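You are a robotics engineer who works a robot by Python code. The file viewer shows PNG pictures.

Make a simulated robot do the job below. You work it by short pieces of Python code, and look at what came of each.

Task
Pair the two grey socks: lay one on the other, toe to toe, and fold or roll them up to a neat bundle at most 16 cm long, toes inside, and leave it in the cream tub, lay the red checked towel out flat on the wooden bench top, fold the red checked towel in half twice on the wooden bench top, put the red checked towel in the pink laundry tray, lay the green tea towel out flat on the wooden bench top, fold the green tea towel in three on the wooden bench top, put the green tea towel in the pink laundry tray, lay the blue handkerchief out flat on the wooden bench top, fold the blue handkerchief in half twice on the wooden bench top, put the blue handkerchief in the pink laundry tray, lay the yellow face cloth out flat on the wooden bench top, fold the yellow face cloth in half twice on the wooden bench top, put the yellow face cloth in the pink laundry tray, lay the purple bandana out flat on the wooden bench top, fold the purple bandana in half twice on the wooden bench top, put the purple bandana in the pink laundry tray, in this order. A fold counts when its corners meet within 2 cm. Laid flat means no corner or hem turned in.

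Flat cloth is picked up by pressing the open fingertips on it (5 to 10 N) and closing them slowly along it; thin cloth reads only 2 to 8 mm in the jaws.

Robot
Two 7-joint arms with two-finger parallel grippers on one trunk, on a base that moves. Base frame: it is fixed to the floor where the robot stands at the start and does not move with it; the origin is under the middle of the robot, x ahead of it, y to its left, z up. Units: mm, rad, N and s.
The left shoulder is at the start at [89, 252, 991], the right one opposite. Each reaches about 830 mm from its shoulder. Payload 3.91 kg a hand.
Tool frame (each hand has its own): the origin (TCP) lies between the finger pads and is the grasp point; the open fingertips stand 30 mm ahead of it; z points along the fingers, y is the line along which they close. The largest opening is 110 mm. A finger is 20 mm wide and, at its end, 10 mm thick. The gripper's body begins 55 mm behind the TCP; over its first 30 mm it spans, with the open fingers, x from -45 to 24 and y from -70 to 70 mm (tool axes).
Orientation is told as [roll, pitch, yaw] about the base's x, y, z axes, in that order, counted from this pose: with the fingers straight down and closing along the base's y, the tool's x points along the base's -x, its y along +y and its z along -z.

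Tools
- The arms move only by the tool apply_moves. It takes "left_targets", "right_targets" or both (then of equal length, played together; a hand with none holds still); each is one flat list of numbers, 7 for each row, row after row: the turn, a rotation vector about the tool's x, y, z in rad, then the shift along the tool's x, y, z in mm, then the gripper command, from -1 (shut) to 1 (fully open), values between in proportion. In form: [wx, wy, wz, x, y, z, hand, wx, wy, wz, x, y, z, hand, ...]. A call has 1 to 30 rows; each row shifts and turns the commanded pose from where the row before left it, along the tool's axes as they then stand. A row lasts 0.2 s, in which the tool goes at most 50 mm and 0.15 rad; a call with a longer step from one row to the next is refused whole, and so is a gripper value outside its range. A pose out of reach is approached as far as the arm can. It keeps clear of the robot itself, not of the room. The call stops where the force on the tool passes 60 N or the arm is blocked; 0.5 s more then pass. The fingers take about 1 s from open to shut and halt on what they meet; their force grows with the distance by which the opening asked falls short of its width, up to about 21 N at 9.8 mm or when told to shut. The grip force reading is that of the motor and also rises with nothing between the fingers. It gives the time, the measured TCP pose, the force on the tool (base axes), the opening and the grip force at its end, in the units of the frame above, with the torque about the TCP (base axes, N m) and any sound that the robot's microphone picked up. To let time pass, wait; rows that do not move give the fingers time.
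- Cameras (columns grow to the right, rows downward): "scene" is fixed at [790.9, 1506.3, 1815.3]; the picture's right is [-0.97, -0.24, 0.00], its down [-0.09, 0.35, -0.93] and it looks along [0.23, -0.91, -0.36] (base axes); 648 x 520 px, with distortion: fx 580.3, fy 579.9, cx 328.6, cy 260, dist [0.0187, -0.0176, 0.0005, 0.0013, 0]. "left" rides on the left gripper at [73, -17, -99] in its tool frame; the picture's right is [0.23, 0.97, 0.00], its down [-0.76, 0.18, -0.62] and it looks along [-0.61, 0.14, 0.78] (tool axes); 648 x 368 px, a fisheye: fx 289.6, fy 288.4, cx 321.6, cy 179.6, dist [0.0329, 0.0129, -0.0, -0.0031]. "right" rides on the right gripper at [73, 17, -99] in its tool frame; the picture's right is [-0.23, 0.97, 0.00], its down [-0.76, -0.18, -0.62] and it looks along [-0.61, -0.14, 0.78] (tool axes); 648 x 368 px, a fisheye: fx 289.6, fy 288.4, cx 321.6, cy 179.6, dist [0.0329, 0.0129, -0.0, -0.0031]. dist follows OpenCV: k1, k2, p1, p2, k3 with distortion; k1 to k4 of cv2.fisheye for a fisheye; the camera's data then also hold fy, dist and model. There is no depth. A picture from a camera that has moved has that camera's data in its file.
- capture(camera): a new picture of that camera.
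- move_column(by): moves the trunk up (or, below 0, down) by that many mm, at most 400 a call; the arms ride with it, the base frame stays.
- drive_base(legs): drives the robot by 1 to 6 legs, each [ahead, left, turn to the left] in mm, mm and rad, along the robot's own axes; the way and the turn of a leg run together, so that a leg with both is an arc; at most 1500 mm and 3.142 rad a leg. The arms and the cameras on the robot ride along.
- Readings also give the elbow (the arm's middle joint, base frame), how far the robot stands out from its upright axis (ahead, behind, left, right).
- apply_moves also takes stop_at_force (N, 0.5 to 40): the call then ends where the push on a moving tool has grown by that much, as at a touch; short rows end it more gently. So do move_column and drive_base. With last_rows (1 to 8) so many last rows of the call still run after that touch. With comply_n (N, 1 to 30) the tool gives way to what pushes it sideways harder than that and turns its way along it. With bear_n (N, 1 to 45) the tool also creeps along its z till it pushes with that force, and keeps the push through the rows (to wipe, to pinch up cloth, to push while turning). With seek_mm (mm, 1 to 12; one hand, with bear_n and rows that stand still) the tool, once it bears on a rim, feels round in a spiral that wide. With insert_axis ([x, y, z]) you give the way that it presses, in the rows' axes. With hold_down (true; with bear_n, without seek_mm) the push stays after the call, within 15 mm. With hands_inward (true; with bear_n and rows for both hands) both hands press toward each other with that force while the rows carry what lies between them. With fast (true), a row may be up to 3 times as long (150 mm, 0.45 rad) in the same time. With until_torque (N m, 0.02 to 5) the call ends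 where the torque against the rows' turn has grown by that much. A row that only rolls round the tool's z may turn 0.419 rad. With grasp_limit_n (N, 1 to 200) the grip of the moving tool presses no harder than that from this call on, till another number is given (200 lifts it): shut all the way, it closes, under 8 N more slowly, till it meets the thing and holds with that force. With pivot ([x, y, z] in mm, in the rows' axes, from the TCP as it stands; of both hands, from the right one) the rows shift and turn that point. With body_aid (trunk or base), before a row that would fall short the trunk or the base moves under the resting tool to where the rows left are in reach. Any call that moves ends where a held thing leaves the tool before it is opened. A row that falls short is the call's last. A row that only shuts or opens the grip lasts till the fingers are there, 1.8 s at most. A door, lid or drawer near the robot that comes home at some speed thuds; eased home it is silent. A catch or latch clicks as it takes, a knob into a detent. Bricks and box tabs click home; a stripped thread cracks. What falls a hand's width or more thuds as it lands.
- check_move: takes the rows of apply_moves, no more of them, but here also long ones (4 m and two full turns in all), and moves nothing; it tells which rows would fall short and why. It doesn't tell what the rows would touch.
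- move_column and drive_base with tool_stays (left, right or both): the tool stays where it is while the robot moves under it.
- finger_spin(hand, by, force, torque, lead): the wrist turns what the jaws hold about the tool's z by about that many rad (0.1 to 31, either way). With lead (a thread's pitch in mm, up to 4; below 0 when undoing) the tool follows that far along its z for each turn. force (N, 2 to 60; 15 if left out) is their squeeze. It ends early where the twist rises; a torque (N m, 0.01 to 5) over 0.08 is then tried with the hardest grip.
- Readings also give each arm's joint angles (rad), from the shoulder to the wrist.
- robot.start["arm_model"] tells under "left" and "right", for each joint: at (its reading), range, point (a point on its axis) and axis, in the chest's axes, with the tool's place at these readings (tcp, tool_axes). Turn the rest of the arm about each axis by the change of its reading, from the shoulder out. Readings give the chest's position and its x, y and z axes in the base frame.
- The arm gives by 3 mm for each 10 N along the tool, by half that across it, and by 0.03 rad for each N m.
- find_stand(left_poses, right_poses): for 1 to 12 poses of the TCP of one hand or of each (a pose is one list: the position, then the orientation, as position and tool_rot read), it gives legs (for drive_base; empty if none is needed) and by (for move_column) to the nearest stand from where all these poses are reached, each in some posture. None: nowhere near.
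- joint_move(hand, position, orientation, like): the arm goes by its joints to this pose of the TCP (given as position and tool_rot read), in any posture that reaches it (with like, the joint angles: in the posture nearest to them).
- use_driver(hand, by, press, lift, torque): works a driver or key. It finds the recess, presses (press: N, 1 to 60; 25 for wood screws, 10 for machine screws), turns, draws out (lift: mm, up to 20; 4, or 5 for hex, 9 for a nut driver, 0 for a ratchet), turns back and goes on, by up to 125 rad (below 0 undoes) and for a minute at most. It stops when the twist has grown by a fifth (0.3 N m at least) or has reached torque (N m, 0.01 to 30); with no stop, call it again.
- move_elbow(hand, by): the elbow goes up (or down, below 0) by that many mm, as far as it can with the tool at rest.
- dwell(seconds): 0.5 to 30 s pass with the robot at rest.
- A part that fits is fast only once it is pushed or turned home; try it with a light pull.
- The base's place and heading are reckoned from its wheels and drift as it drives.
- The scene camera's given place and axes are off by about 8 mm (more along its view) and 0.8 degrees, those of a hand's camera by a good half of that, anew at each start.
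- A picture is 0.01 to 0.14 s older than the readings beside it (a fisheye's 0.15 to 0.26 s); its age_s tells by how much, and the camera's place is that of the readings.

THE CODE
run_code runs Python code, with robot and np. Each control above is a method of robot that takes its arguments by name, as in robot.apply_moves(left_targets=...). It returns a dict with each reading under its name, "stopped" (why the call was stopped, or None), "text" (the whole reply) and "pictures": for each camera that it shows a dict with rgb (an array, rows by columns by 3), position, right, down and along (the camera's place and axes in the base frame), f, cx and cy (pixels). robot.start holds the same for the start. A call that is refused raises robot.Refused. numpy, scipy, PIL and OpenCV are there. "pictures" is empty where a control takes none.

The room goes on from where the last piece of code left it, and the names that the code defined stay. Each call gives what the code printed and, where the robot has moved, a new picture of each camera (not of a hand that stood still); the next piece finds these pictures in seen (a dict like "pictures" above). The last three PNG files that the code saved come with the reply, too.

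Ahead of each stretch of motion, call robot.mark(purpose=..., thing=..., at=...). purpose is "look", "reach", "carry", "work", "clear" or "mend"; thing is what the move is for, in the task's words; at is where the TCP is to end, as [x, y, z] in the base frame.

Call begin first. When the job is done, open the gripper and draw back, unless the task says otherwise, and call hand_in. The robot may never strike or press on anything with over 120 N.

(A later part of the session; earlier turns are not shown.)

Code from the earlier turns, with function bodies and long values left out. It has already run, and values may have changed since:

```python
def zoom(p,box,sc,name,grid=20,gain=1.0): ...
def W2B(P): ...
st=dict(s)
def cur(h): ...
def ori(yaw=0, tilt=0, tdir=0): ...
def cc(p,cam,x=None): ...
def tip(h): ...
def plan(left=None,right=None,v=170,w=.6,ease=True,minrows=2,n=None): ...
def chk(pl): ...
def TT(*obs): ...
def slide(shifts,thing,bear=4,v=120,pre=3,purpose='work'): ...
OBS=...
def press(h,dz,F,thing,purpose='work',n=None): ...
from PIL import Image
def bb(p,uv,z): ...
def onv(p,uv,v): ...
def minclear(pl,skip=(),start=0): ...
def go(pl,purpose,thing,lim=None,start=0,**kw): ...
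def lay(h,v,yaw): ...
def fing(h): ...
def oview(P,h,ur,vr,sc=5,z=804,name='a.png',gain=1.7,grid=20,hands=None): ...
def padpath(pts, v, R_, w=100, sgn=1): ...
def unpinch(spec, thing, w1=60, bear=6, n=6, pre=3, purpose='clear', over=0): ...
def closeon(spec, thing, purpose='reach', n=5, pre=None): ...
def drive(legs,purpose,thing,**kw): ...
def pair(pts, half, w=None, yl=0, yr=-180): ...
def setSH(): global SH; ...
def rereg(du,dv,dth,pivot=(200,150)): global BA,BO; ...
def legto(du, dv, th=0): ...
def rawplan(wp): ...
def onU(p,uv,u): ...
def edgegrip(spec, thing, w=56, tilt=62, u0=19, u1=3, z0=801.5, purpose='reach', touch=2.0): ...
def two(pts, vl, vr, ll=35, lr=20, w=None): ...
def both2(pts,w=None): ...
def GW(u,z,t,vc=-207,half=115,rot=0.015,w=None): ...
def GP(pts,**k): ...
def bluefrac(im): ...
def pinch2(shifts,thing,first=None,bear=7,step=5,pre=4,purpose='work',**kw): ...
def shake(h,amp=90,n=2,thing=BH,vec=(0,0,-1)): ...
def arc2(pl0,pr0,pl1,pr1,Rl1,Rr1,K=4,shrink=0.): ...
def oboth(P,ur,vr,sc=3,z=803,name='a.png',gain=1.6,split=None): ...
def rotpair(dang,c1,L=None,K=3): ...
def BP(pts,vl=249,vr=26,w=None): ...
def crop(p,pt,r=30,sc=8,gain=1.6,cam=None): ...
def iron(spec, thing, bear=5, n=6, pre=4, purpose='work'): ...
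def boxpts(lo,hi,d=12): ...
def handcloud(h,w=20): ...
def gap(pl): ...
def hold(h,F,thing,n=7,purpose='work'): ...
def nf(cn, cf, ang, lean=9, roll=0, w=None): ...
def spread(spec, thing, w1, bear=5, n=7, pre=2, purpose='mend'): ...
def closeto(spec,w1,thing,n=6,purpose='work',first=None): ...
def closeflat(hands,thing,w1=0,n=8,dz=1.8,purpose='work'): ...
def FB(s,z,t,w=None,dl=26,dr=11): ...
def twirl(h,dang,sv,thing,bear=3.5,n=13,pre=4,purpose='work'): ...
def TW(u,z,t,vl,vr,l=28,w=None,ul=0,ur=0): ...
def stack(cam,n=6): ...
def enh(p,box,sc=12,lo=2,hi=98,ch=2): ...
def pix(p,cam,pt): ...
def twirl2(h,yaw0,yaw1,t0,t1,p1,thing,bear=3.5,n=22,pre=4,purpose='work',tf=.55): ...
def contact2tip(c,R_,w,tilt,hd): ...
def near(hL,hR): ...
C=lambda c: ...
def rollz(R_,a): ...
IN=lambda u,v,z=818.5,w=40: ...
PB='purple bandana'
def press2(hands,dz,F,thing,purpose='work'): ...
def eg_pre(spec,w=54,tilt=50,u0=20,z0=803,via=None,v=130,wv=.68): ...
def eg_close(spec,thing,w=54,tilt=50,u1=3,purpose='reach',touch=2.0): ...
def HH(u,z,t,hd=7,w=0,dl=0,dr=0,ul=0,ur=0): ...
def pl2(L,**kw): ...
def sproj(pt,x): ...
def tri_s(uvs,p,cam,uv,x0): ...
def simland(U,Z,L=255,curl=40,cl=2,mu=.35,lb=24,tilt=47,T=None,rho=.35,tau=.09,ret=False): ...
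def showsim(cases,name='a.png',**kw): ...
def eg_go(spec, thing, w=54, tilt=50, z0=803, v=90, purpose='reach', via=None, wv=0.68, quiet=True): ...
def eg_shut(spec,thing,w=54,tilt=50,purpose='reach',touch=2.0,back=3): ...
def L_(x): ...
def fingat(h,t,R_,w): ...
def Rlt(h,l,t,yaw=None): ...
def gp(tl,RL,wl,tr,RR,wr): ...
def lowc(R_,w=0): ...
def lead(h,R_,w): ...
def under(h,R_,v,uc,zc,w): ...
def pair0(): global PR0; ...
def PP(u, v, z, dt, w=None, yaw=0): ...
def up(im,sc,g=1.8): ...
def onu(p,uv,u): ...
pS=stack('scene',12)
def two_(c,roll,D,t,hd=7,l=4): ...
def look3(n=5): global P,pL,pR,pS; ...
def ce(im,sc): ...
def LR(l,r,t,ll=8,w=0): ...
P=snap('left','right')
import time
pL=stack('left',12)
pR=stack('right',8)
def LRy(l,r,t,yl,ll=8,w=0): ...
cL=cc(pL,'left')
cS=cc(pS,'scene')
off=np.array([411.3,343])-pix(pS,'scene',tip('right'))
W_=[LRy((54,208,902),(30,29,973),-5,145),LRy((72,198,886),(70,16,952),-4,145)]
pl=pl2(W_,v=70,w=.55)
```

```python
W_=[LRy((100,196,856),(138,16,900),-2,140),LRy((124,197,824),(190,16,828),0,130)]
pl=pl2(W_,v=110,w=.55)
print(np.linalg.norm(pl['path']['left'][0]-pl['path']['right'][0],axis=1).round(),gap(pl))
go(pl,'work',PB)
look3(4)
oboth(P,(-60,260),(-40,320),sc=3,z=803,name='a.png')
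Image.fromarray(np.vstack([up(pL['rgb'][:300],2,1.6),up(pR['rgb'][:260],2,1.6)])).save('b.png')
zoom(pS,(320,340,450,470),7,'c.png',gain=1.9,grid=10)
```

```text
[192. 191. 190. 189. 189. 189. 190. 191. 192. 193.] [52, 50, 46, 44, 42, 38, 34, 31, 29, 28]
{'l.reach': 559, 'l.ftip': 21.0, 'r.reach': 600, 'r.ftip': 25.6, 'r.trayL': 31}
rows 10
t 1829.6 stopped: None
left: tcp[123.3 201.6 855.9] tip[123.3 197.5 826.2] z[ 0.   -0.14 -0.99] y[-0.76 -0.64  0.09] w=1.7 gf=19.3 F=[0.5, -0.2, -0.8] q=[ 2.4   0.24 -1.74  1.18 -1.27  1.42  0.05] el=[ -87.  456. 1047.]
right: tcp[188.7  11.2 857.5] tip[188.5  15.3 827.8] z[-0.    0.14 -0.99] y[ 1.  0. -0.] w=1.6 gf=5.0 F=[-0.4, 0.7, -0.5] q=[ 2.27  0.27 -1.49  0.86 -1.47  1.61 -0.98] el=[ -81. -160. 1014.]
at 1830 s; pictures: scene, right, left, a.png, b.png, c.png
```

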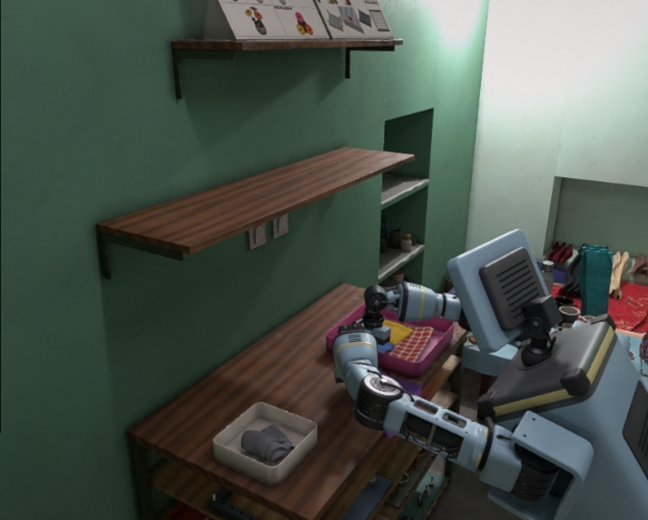

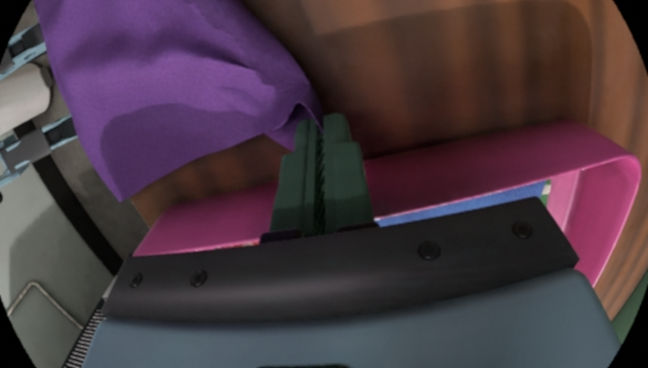

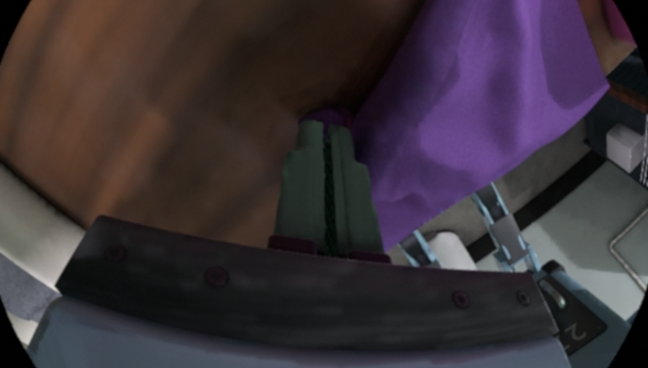

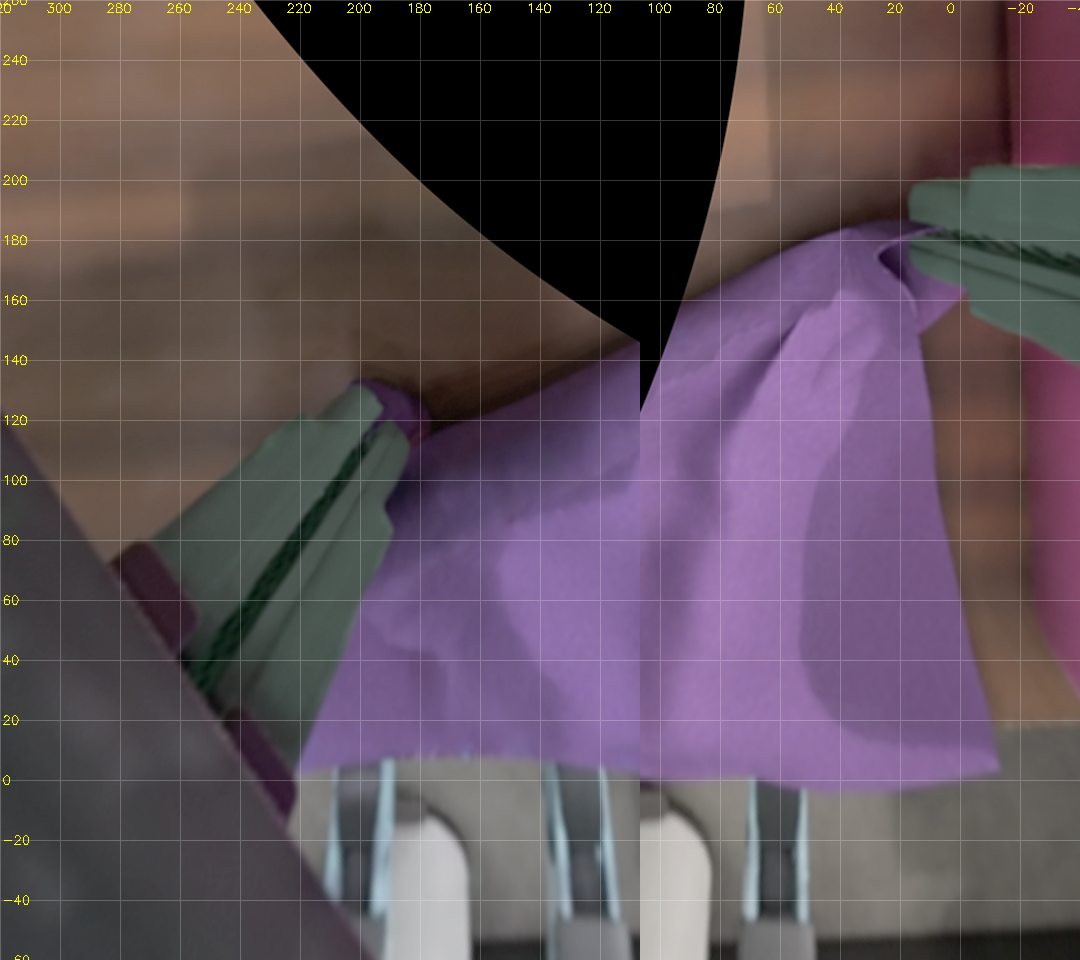

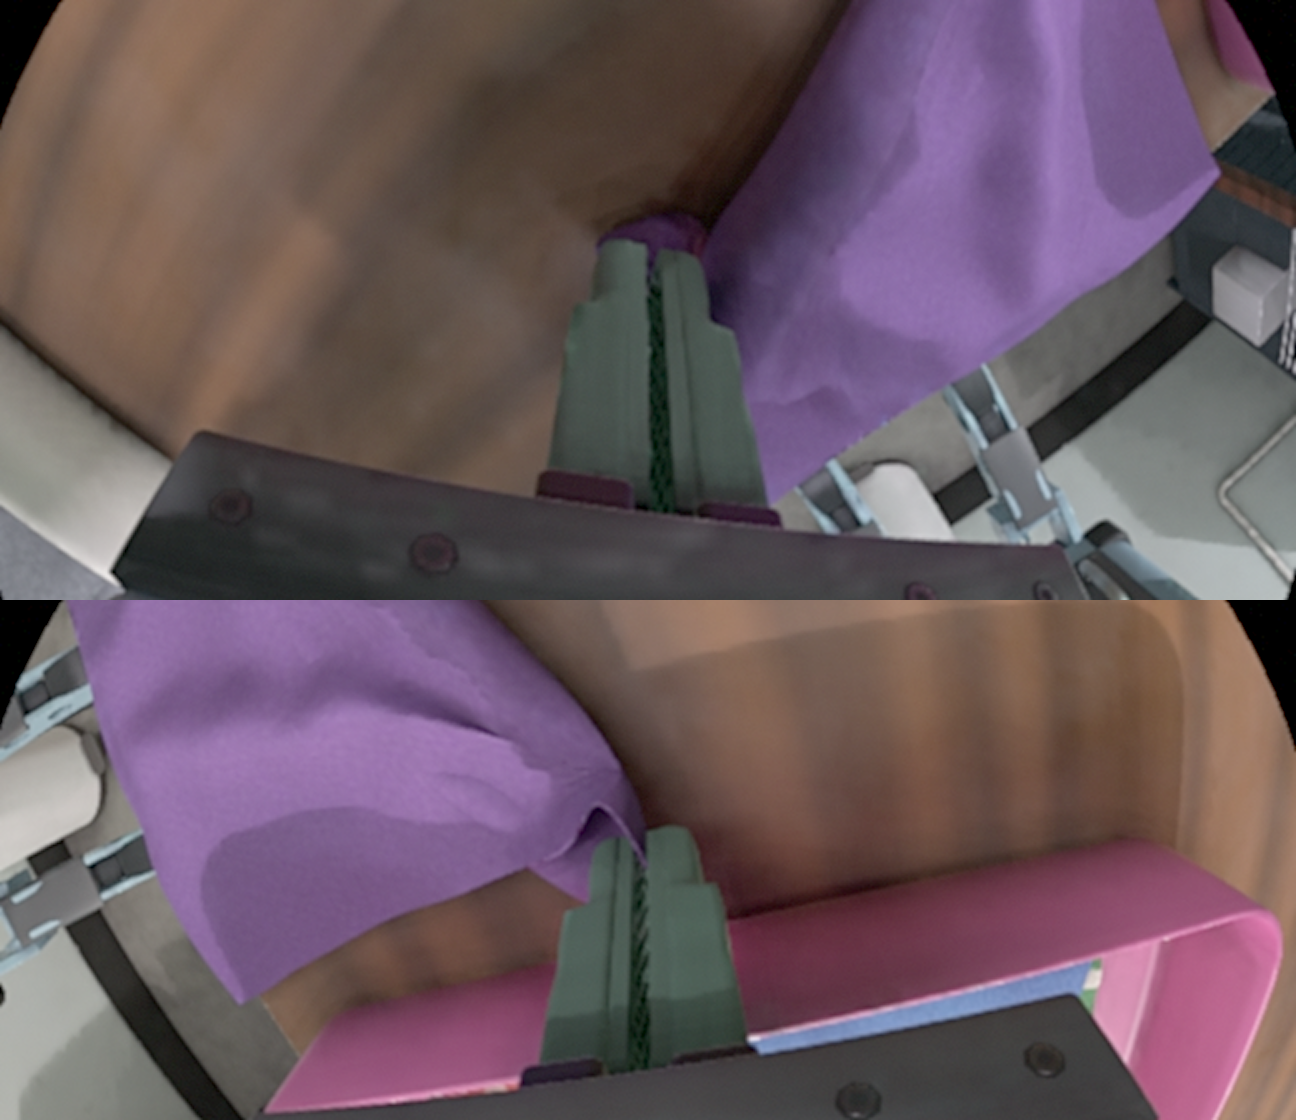

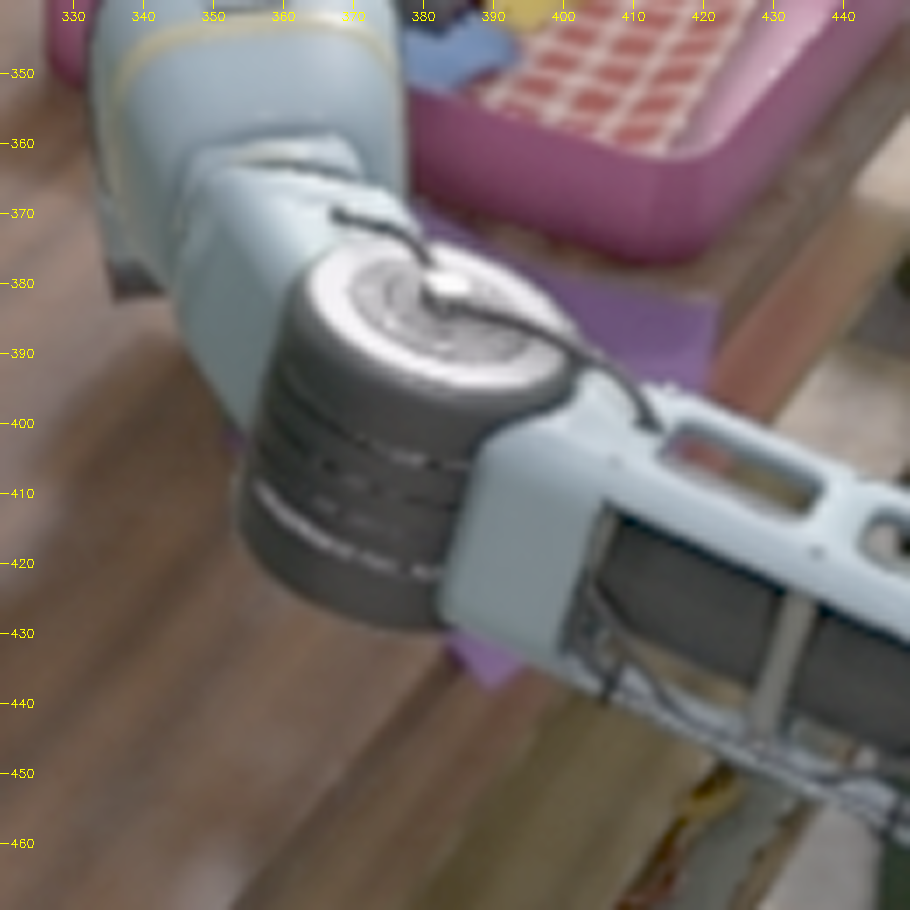

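```python
cR=cc(pR,'right');cL=cc(pL,'left')
print('rim',[L_(bb(cR,uv,858)) for uv in[(132,256),(200,251),(380,218),(480,190),(560,168),(620,155),(640,170),(608,250)]])
print('base',[L_(bb(cR,uv,801)) for uv in[(175,205),(270,184),(370,158),(480,137),(570,120)]])
print('edge R',[L_(bb(cR,uv,801)) for uv in[(131,200),(148,227)]],'C2',L_(bb(cR,(121,200),800)))
print('from L: C2',L_(bb(cL,(609,87),800)),'edge',[L_(bb(cL,uv,801)) for uv in[(607,75),(635,46)]])
print({k:OBS[k] for k in OBS})
print(st['robot x, y, heading'])
```

```text
rim [[51, -26, 858], [107, -27, 858], [208, -21, 858], [259, -15, 858], [306, -12, 858], [355, -12, 858], [383, -27, 858], [383, -98, 858]]
base [[58, -27, 801], [141, -24, 801], [210, -18, 801], [285, -16, 801], [362, -14, 801]]
edge R [[16, -15, 801], [16, -44, 801]] C2 [3, -13, 800]
from L: C2 [2, -25, 800] edge [[17, -23, 801], [21, -71, 801]]
{'tub': ((130, 349, 0), (333, 552, 869)), 'bench': ((10, -590, 0), (612, 590, 801)), 'wall': ((608, -2000, 0), (900, 2000, 3000)), 'shelf': ((311, -700, 1370), (620, 700, 1410)), 'trayL': ((30, -44, 0), (390, -28, 859)), 'trayR': ((30, -374, 0), (390, -358, 859)), 'trayN': ((30, -374, 0), (44, -34, 859)), 'trayF': ((380, -374, 0), (396, -34, 859))}
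[454.8, 257.9, -0.2]
at 1830 s; pictures: none, as the robot has not moved
```

```python
OBS.update(trayL=((34,-38,0),(390,-17,859)),trayN=((34,-374,0),(50,-28,859)))
RL0,RR0=cur('left')[1],cur('right')[1]
RLe,RRe=ori(83,46,-7),ori(-83,46,7)
pl=plan(left=[((123,198,818),RL0,6),((123,198,818),RL0,24),((118,202,850),RL0,32),((50,232,868),ori(100,24,-25),44),((-14,244,832),RLe,54)],
        right=[((189,16,819),RR0,6),((189,16,819),RR0,24),((182,20,856),RR0,32),((80,18,885),ori(-86,22,25),44),((-6,8,834),RRe,54)],v=140,w=.65)
g_=gap(pl);print(g_,minclear(pl),chk(pl));assert min(g_)>15
go(pl,'clear',PB,lim=dict(ftip=-40))
look3(4)
oboth(P,(-60,260),(-60,320),sc=3,z=803,name='a.png')
Image.fromarray(np.vstack([up(pL['rgb'][:260],2,1.6),up(pR['rgb'][:260],2,1.6)])).save('b.png')
zoom(pS,(310,340,450,470),7,'c.png',gain=1.9,grid=10)
```

```text
[28, 28, 28, 29, 32, 38, 46, 55, 62, 62, 63, 60, 57, 57] {('left', 'reach'): 557, ('left', 'ftip'): 4.4, ('right', 'reach'): 600, ('right', 'ftip'): 6.4, ('right', 'trayN'): 31, ('right', 'trayL'): 20} every row is in reach
{'l.reach': 557, 'l.ftip': 4.4, 'r.reach': 600, 'r.ftip': 6.4, 'r.trayN': 31, 'r.trayL': 20}
rows 14
t 1838.4 stopped: None
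left: tcp[-34.  248.9 850.7] tip[-12.5 246.1 830. ] z[ 0.72 -0.09 -0.69] y[-0.69  0.09 -0.72] w=54.3 gf=0.0 F=[0.3, -0.3, -0.7] q=[ 2.58  0.53 -1.97  2.44 -2.32  1.4   0.36] el=[-127.  549. 1094.]
right: tcp[-26.2   7.4 854.6] tip[ -4.7  10.  833.8] z[ 0.72  0.08 -0.69] y[0.69 0.08 0.72] w=53.5 gf=0.1 F=[-0.2, 0.7, -0.4] q=[ 2.28  0.8  -1.67  2.49 -2.38  1.52  0.05] el=[-159. -316. 1011.]
at 1838 s; pictures: scene, right, left, a.png, b.png, c.png
```

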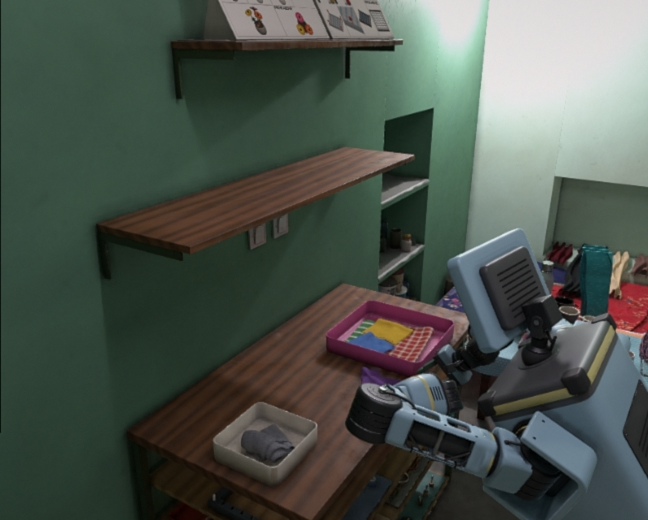

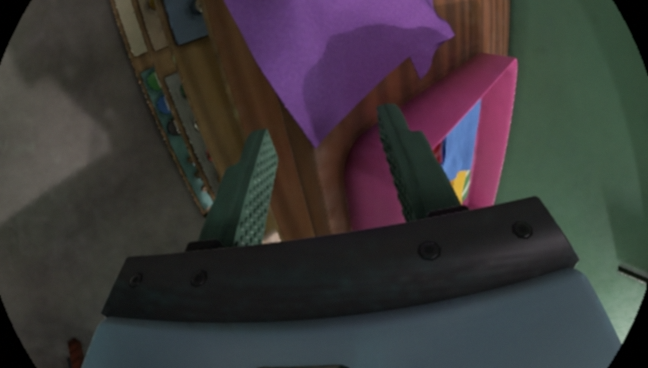

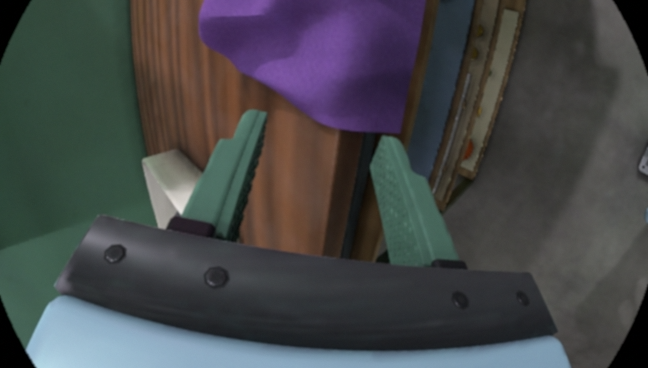

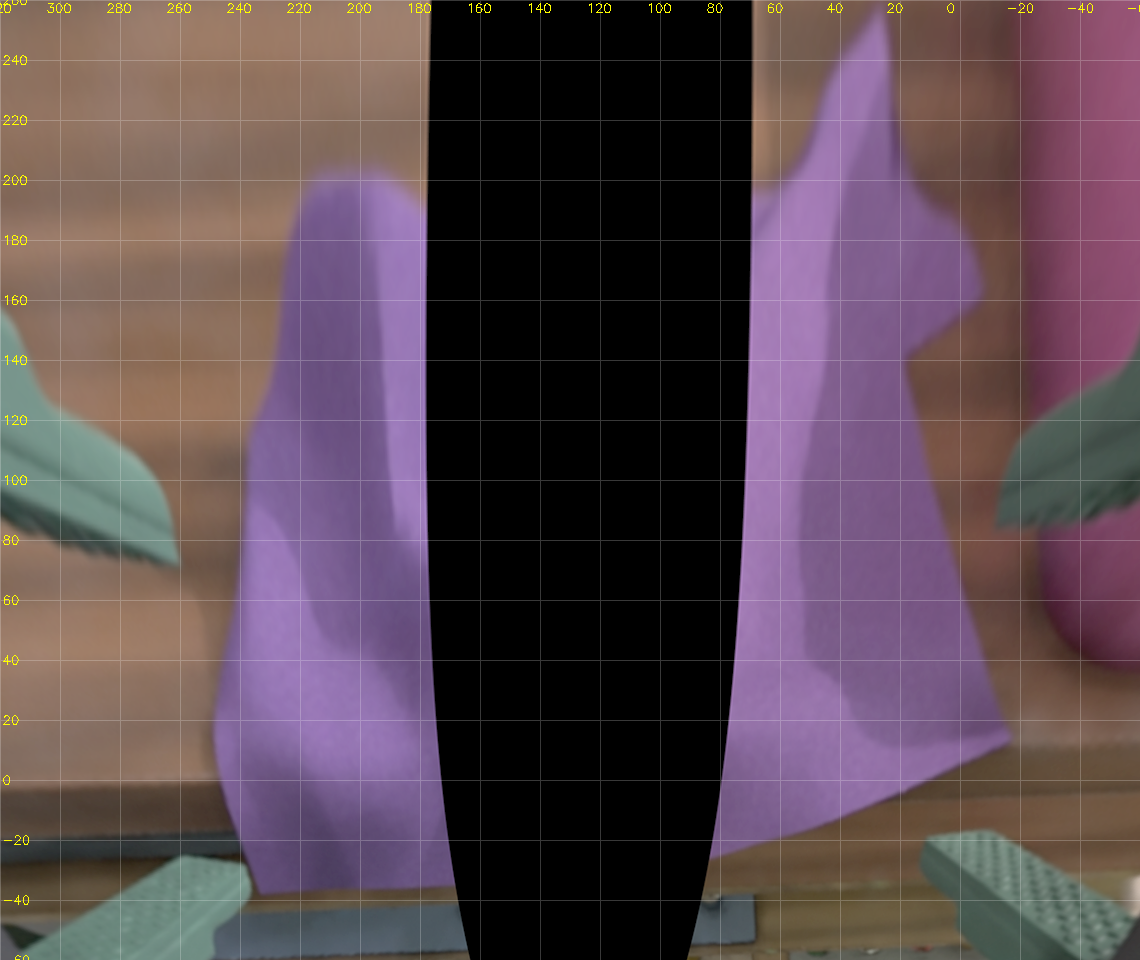

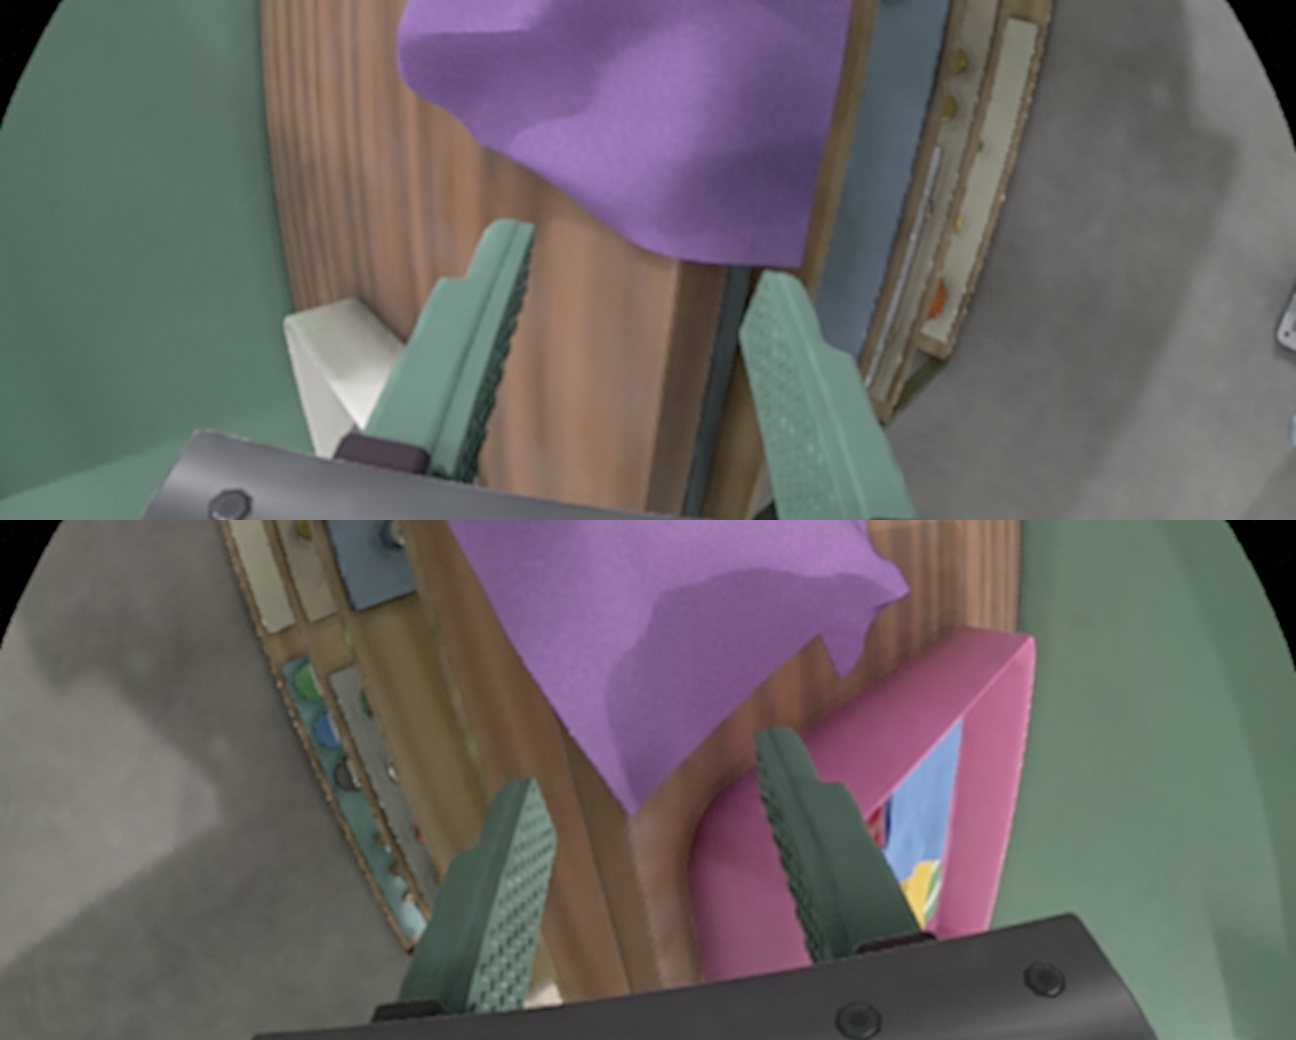

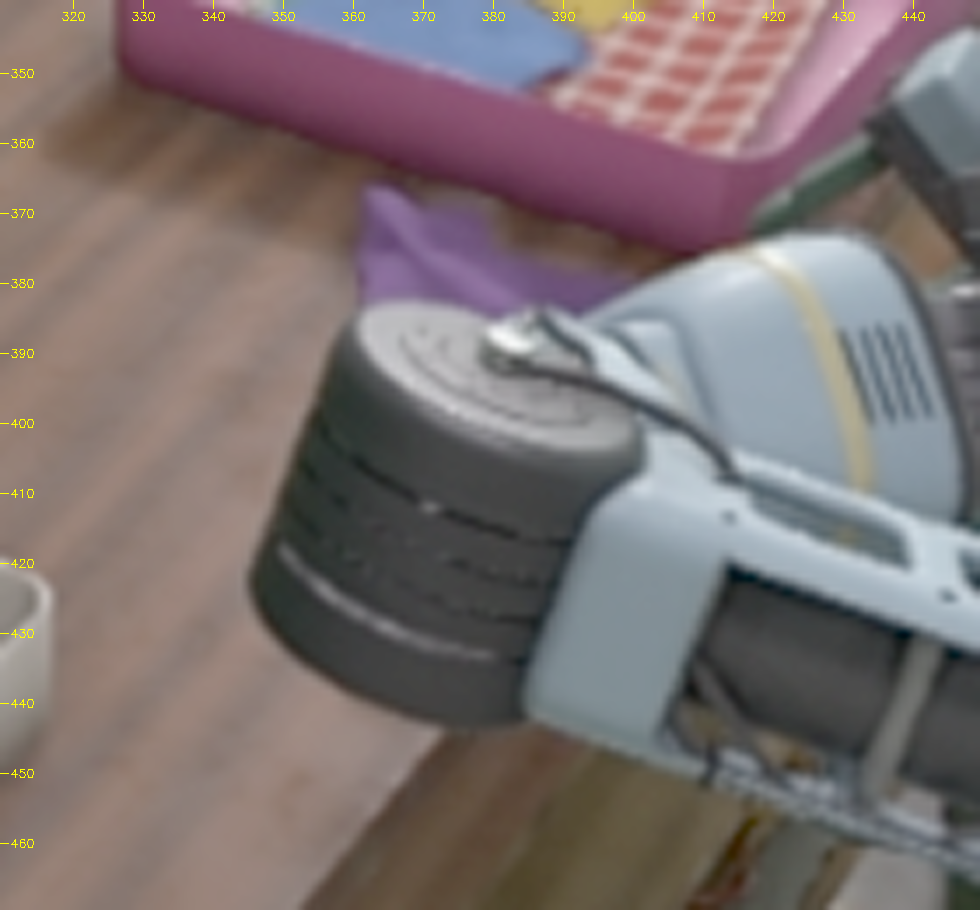

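```python
eg_go({'left':(231,-7,2,11),'right':(7,7,13,29)},PB,w=56,z0=806)
press('left',12,2.0,PB,purpose='reach',n=3)
eg_shut({'right':(7,7,13,29)},PB,w=56)
look3(3)
Image.fromarray(np.vstack([up(pL['rgb'][:260,140:520],3,1.6),up(pR['rgb'][:260,140:520],3,1.6)])).save('b.png')
oview(P,'left',(-70,90),(150,310),sc=5,z=802,name='a.png')
```

```text
{'l.reach': 280, 'l.ftip': -40.6, 'r.trayN': 25, 'r.reach': 266, 'r.ftip': -40.6, 'r.trayL': 15}
t 1841.4 stopped: stopped in row 3 (left hand): the force on the tool changed by as much as was asked; the commanded pose now lies on the row's line, as far along as the tool got
left: tcp[-30.6 234.7 799.6] tip[ -7.8 232.1 780.3] z[ 0.76 -0.09 -0.64] y[-0.64  0.08 -0.76] w=55.7 gf=1.0 F=[0.4, -0.5, 0.3] q=[ 2.46  0.43 -2.07  2.4  -2.54  1.47  0.48] el=[-103.  519. 1055.]
right: tcp[-12.6   1.5 807.7] tip[ 10.2   4.4 788.4] z[ 0.76  0.09 -0.64] y[0.64 0.08 0.77] w=55.6 gf=0.1 F=[-0.5, -0.8, -0.5] q=[ 2.17  0.82 -1.78  2.45 -2.65  1.45  0.08] el=[-161. -321.  974.]
t 1842.8 stopped: stopped in row 3 (right hand): the force on the tool changed by as much as was asked; the commanded pose now lies on the row's line, as far along as the tool got
left: tcp[-30.6 234.8 799.7] tip[ -7.8 232.1 780.4] z[ 0.76 -0.09 -0.64] y[-0.64  0.08 -0.76] w=55.7 gf=0.3 F=[-0.3, -0.2, 1.0] q=[ 2.46  0.43 -2.07  2.4  -2.54  1.46  0.48] el=[-105.  524. 1055.]
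right: tcp[-11.5   0.8 799. ] tip[ 11.3   3.6 779.7] z[ 0.76  0.09 -0.64] y[0.64 0.08 0.77] w=55.7 gf=0.3 F=[0.7, -1.0, 1.5] q=[ 2.15  0.82 -1.8   2.45 -2.68  1.45  0.08] el=[-163. -322.  970.]
t 1844.9 stopped: None
left: tcp[-30.8 234.9 799.8] tip[ -8.  232.2 780.5] z[ 0.76 -0.09 -0.64] y[-0.64  0.08 -0.76] w=55.5 gf=0.2 F=[-0.1, -0.3, 0.8] q=[ 2.46  0.43 -2.07  2.4  -2.54  1.46  0.48] el=[-105.  524. 1055.]
right: tcp[-14.9   3.3 824.7] tip[  8.    6.  805.5] z[ 0.76  0.09 -0.64] y[0.64 0.08 0.77] w=1.9 gf=16.0 F=[1.4, -0.8, 3.4] q=[ 2.2   0.81 -1.74  2.47 -2.59  1.49  0.07] el=[-159. -318.  984.]
at 1845 s; pictures: scene, right, left, b.png, a.png
```

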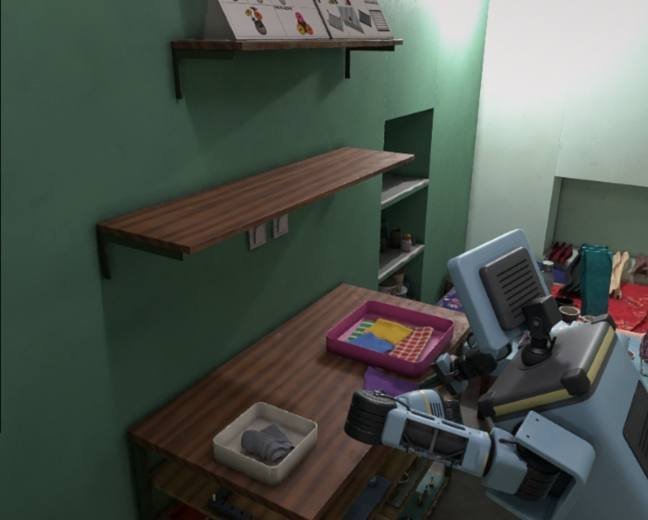

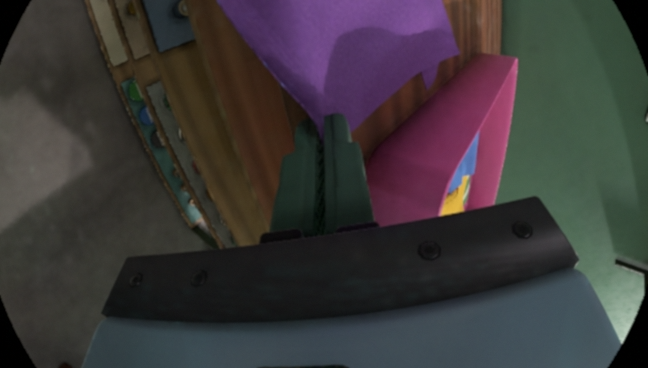

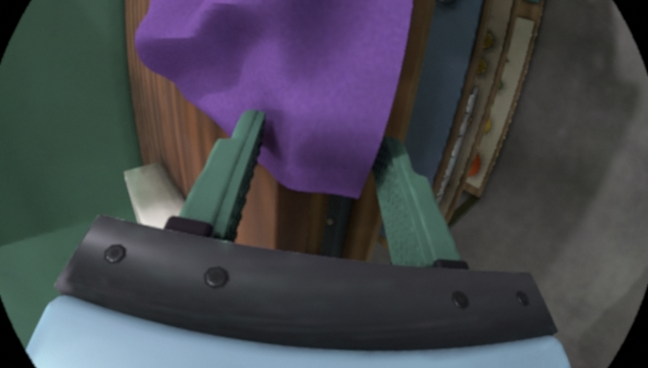

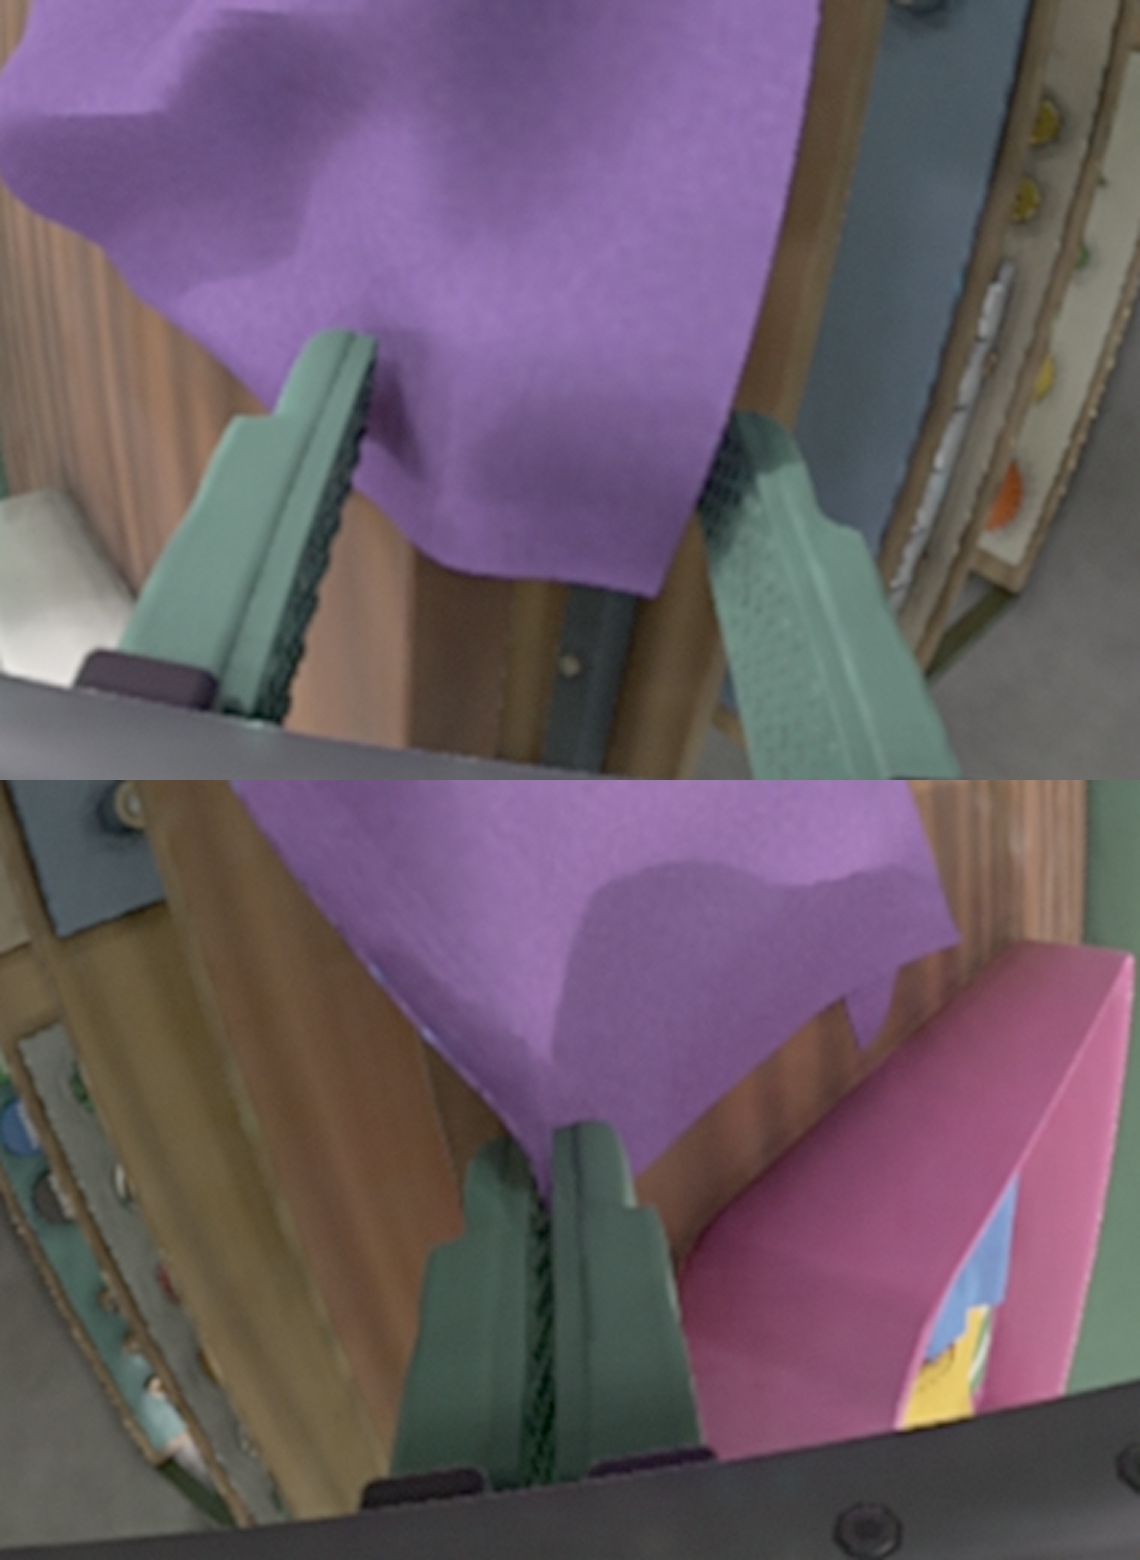

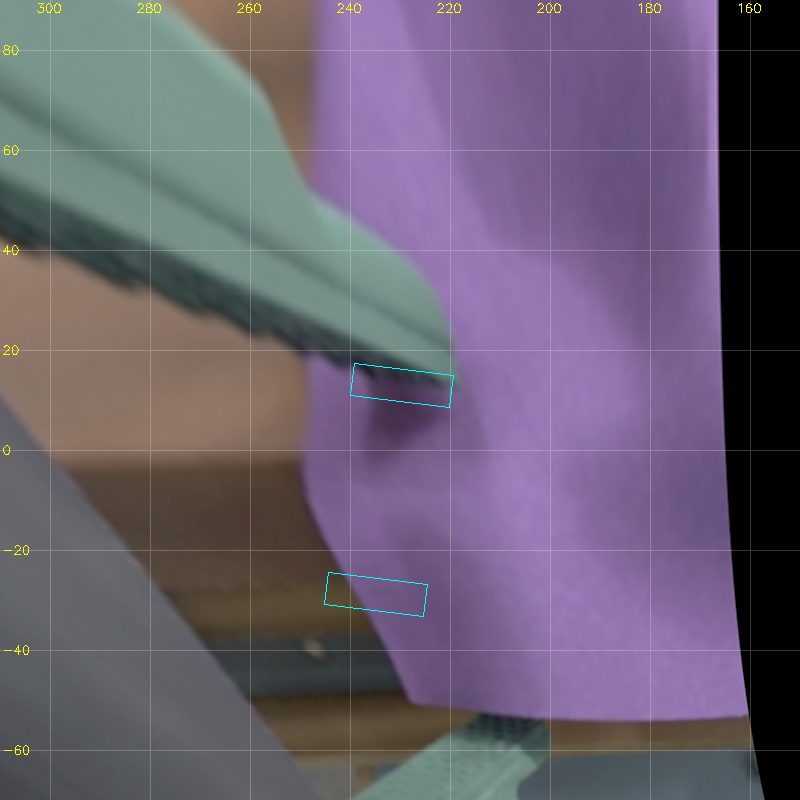

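```python
slide({'left':(19,2,0)},PB,bear=2.5,v=50,pre=2,purpose='reach')
RL=ori(83,50,-7)
pl=plan(left=[under('left',RL,234,-5,772,54),under('left',RL,234,-4,786,48),under('left',RL,234,-3.5,796,38),under('left',RL,234,-3.5,804,26)],v=60,w=.6)
print([p.round() for p in pl['path']['left'][0]])
go(pl,'reach',PB,lim=dict(ftip=-70,bench=1))
pL=stack('left',3);P={'left':pL};pL['rgb']=pL['rgb'].astype(np.uint8)
Image.fromarray(up(pL['rgb'][:260,140:520],3,1.6)).save('b.png')
oview(P,'left',(-70,90),(150,310),sc=5,z=804,name='a.png')
```

```text
t 1846.3 stopped: None
left: tcp[-13.8 235.8 802.5] tip[  8.9 233.1 783.1] z[ 0.76 -0.09 -0.65] y[-0.64  0.08 -0.76] w=55.5 gf=0.1 F=[-0.1, 0.4, -0.2] q=[ 2.47  0.45 -2.07  2.35 -2.54  1.42  0.44] el=[-107.  526. 1058.]
right: tcp[-14.9   3.3 824.7] tip[  8.    6.  805.5] z[ 0.76  0.09 -0.64] y[0.63 0.08 0.77] w=1.9 gf=16.1 F=[0.4, -0.4, 4.3] q=[ 2.2   0.81 -1.74  2.47 -2.59  1.49  0.07] el=[-159. -318.  984.]
[array([ 10., 234., 786.]), array([ 11., 234., 795.]), array([ 10., 234., 806.]), array([  6., 234., 813.]), array([  4., 234., 814.])]
{'l.reach': 294, 'l.ftip': -43.8}
rows 5
t 1847.6 stopped: None
left: tcp[-18.5 237.  833.9] tip[  4.3 234.1 814.6] z[ 0.76 -0.09 -0.64] y[-0.64  0.07 -0.77] w=26.1 gf=0.1 F=[0.2, -0.5, 0.2] q=[ 2.52  0.48 -2.01  2.39 -2.45  1.43  0.41] el=[-114.  534. 1076.]
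right: tcp[-15.    3.3 824.7] tip[  7.9   6.  805.5] z[ 0.76  0.09 -0.64] y[0.63 0.08 0.77] w=1.9 gf=16.4 F=[0.7, -0.5, 3.7] q=[ 2.2   0.81 -1.74  2.47 -2.59  1.49  0.07] el=[-159. -318.  984.]
at 1848 s; pictures: scene, left, b.png, a.png
```

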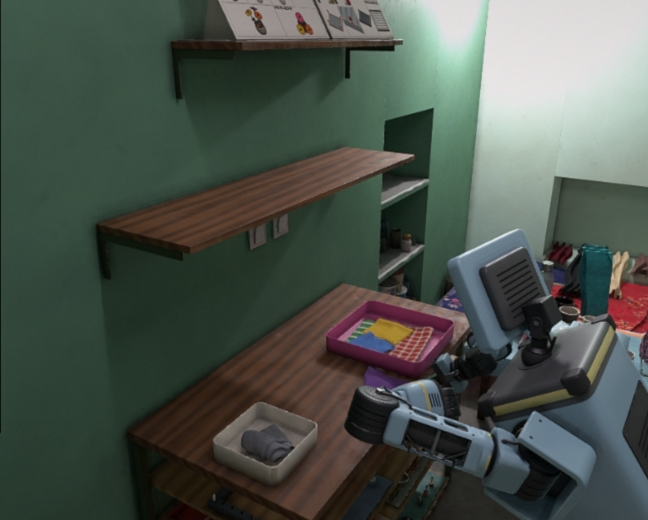

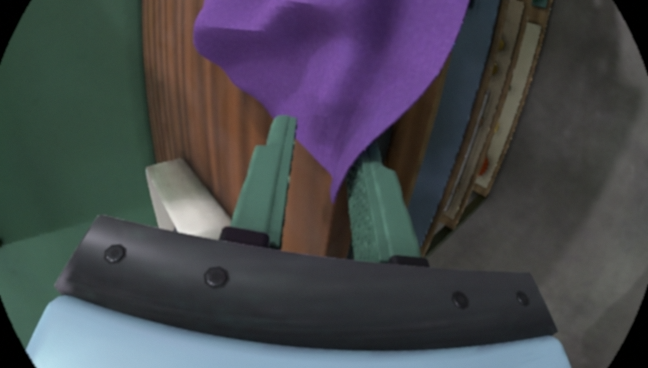

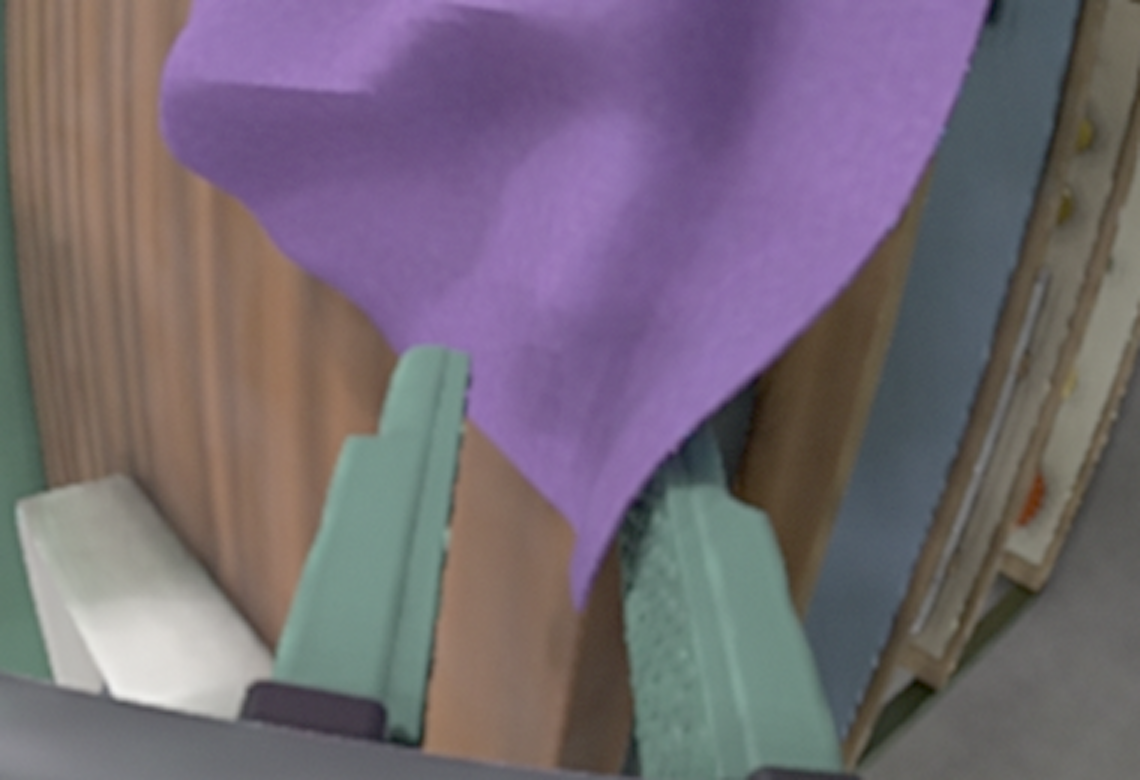

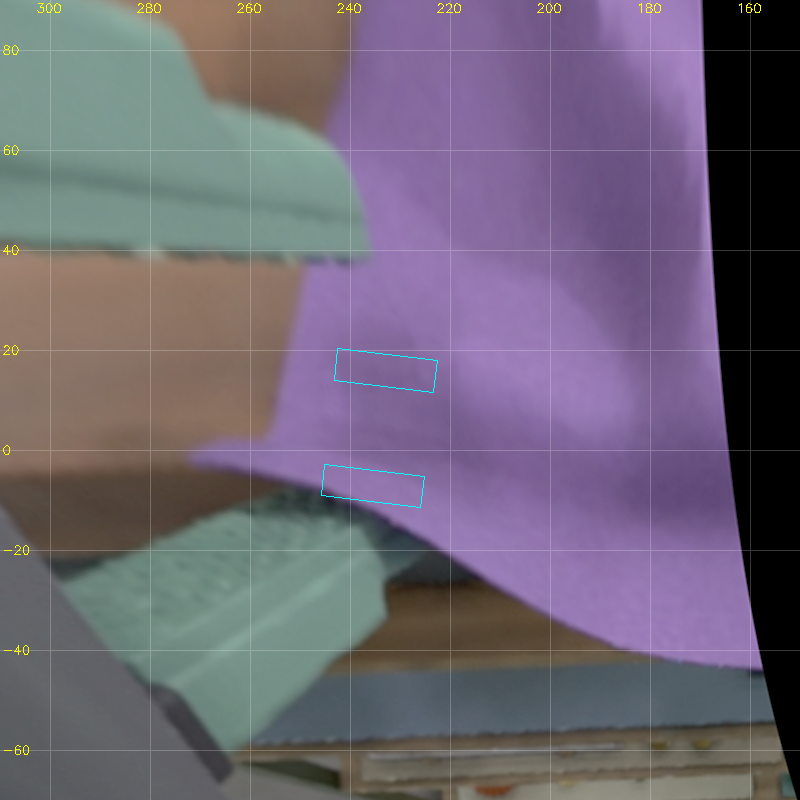

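```python
closeon({'left':(-8,1,-8)},PB,n=3)
print(np.linalg.norm(tip('left')-tip('right')))
vl,vr=281,53
pl=pl2([HH(4,845,50,dl=-44,dr=-43,ul=-4,ur=2),HH(60,950,50,dl=-22,dr=-22),HH(190,1055,52),HH(330,1090,57)],v=190)
print(np.linalg.norm(pl['path']['left'][0]-pl['path']['right'][0],axis=1).round())
go(pl,'work',PB,lim=dict(ftip=-10))
time.sleep(1)
look3(4)
Image.fromarray(np.vstack([up(pL['rgb'][:240],2,1.6),up(pR['rgb'][:240],2,1.6)])).save('b.png')
zoom(pS,(230,250,380,410),6,'c.png',gain=1.9,grid=10)
```

```text
t 1849.4 stopped: None
left: tcp[-27.6 236.6 823.9] tip[ -4.8 233.7 804.7] z[ 0.76 -0.1  -0.64] y[-0.64  0.07 -0.77] w=2.0 gf=21.5 F=[0.5, -0.4, -0.1] q=[ 2.52  0.47 -2.04  2.42 -2.48  1.44  0.45] el=[-115.  531. 1071.]
right: tcp[-14.9   3.3 824.7] tip[  8.    6.  805.5] z[ 0.76  0.09 -0.64] y[0.64 0.08 0.77] w=1.9 gf=15.6 F=[0.6, -0.1, 3.8] q=[ 2.2   0.81 -1.74  2.47 -2.59  1.49  0.07] el=[-160. -319.  983.]
228.00742859856
[228. 227. 227. 227. 228. 228. 228. 228. 228. 228. 228. 228. 228. 228. 228.]
{'l.reach': 602, 'l.ftip': 5.8, 'r.trayN': 32, 'r.reach': 606, 'r.ftip': 6.5, 'r.trayL': 24}
rows 15
t 1853.0 stopped: None
left: tcp[ 305.6  285.3 1106.6] tip[ 330.5  282.2 1090.2] z[ 0.83 -0.1  -0.55] y[-0.54  0.07 -0.84] w=2.0 gf=21.0 F=[-0.7, -0.6, -0.8] q=[ 2.58  0.24 -1.56  0.84 -1.87  1.02 -0.99] el=[-100.  453. 1113.]
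right: tcp[ 307.7   50.6 1104.2] tip[ 332.6   53.8 1087.8] z[ 0.83  0.11 -0.55] y[0.54 0.07 0.84] w=1.8 gf=16.3 F=[-0.4, 0.2, -0.9] q=[ 2.52  0.17 -1.42  0.79 -1.99  1.07 -0.99] el=[ -94. -124. 1095.]
at 1856 s; pictures: scene, right, left, b.png, c.png
```

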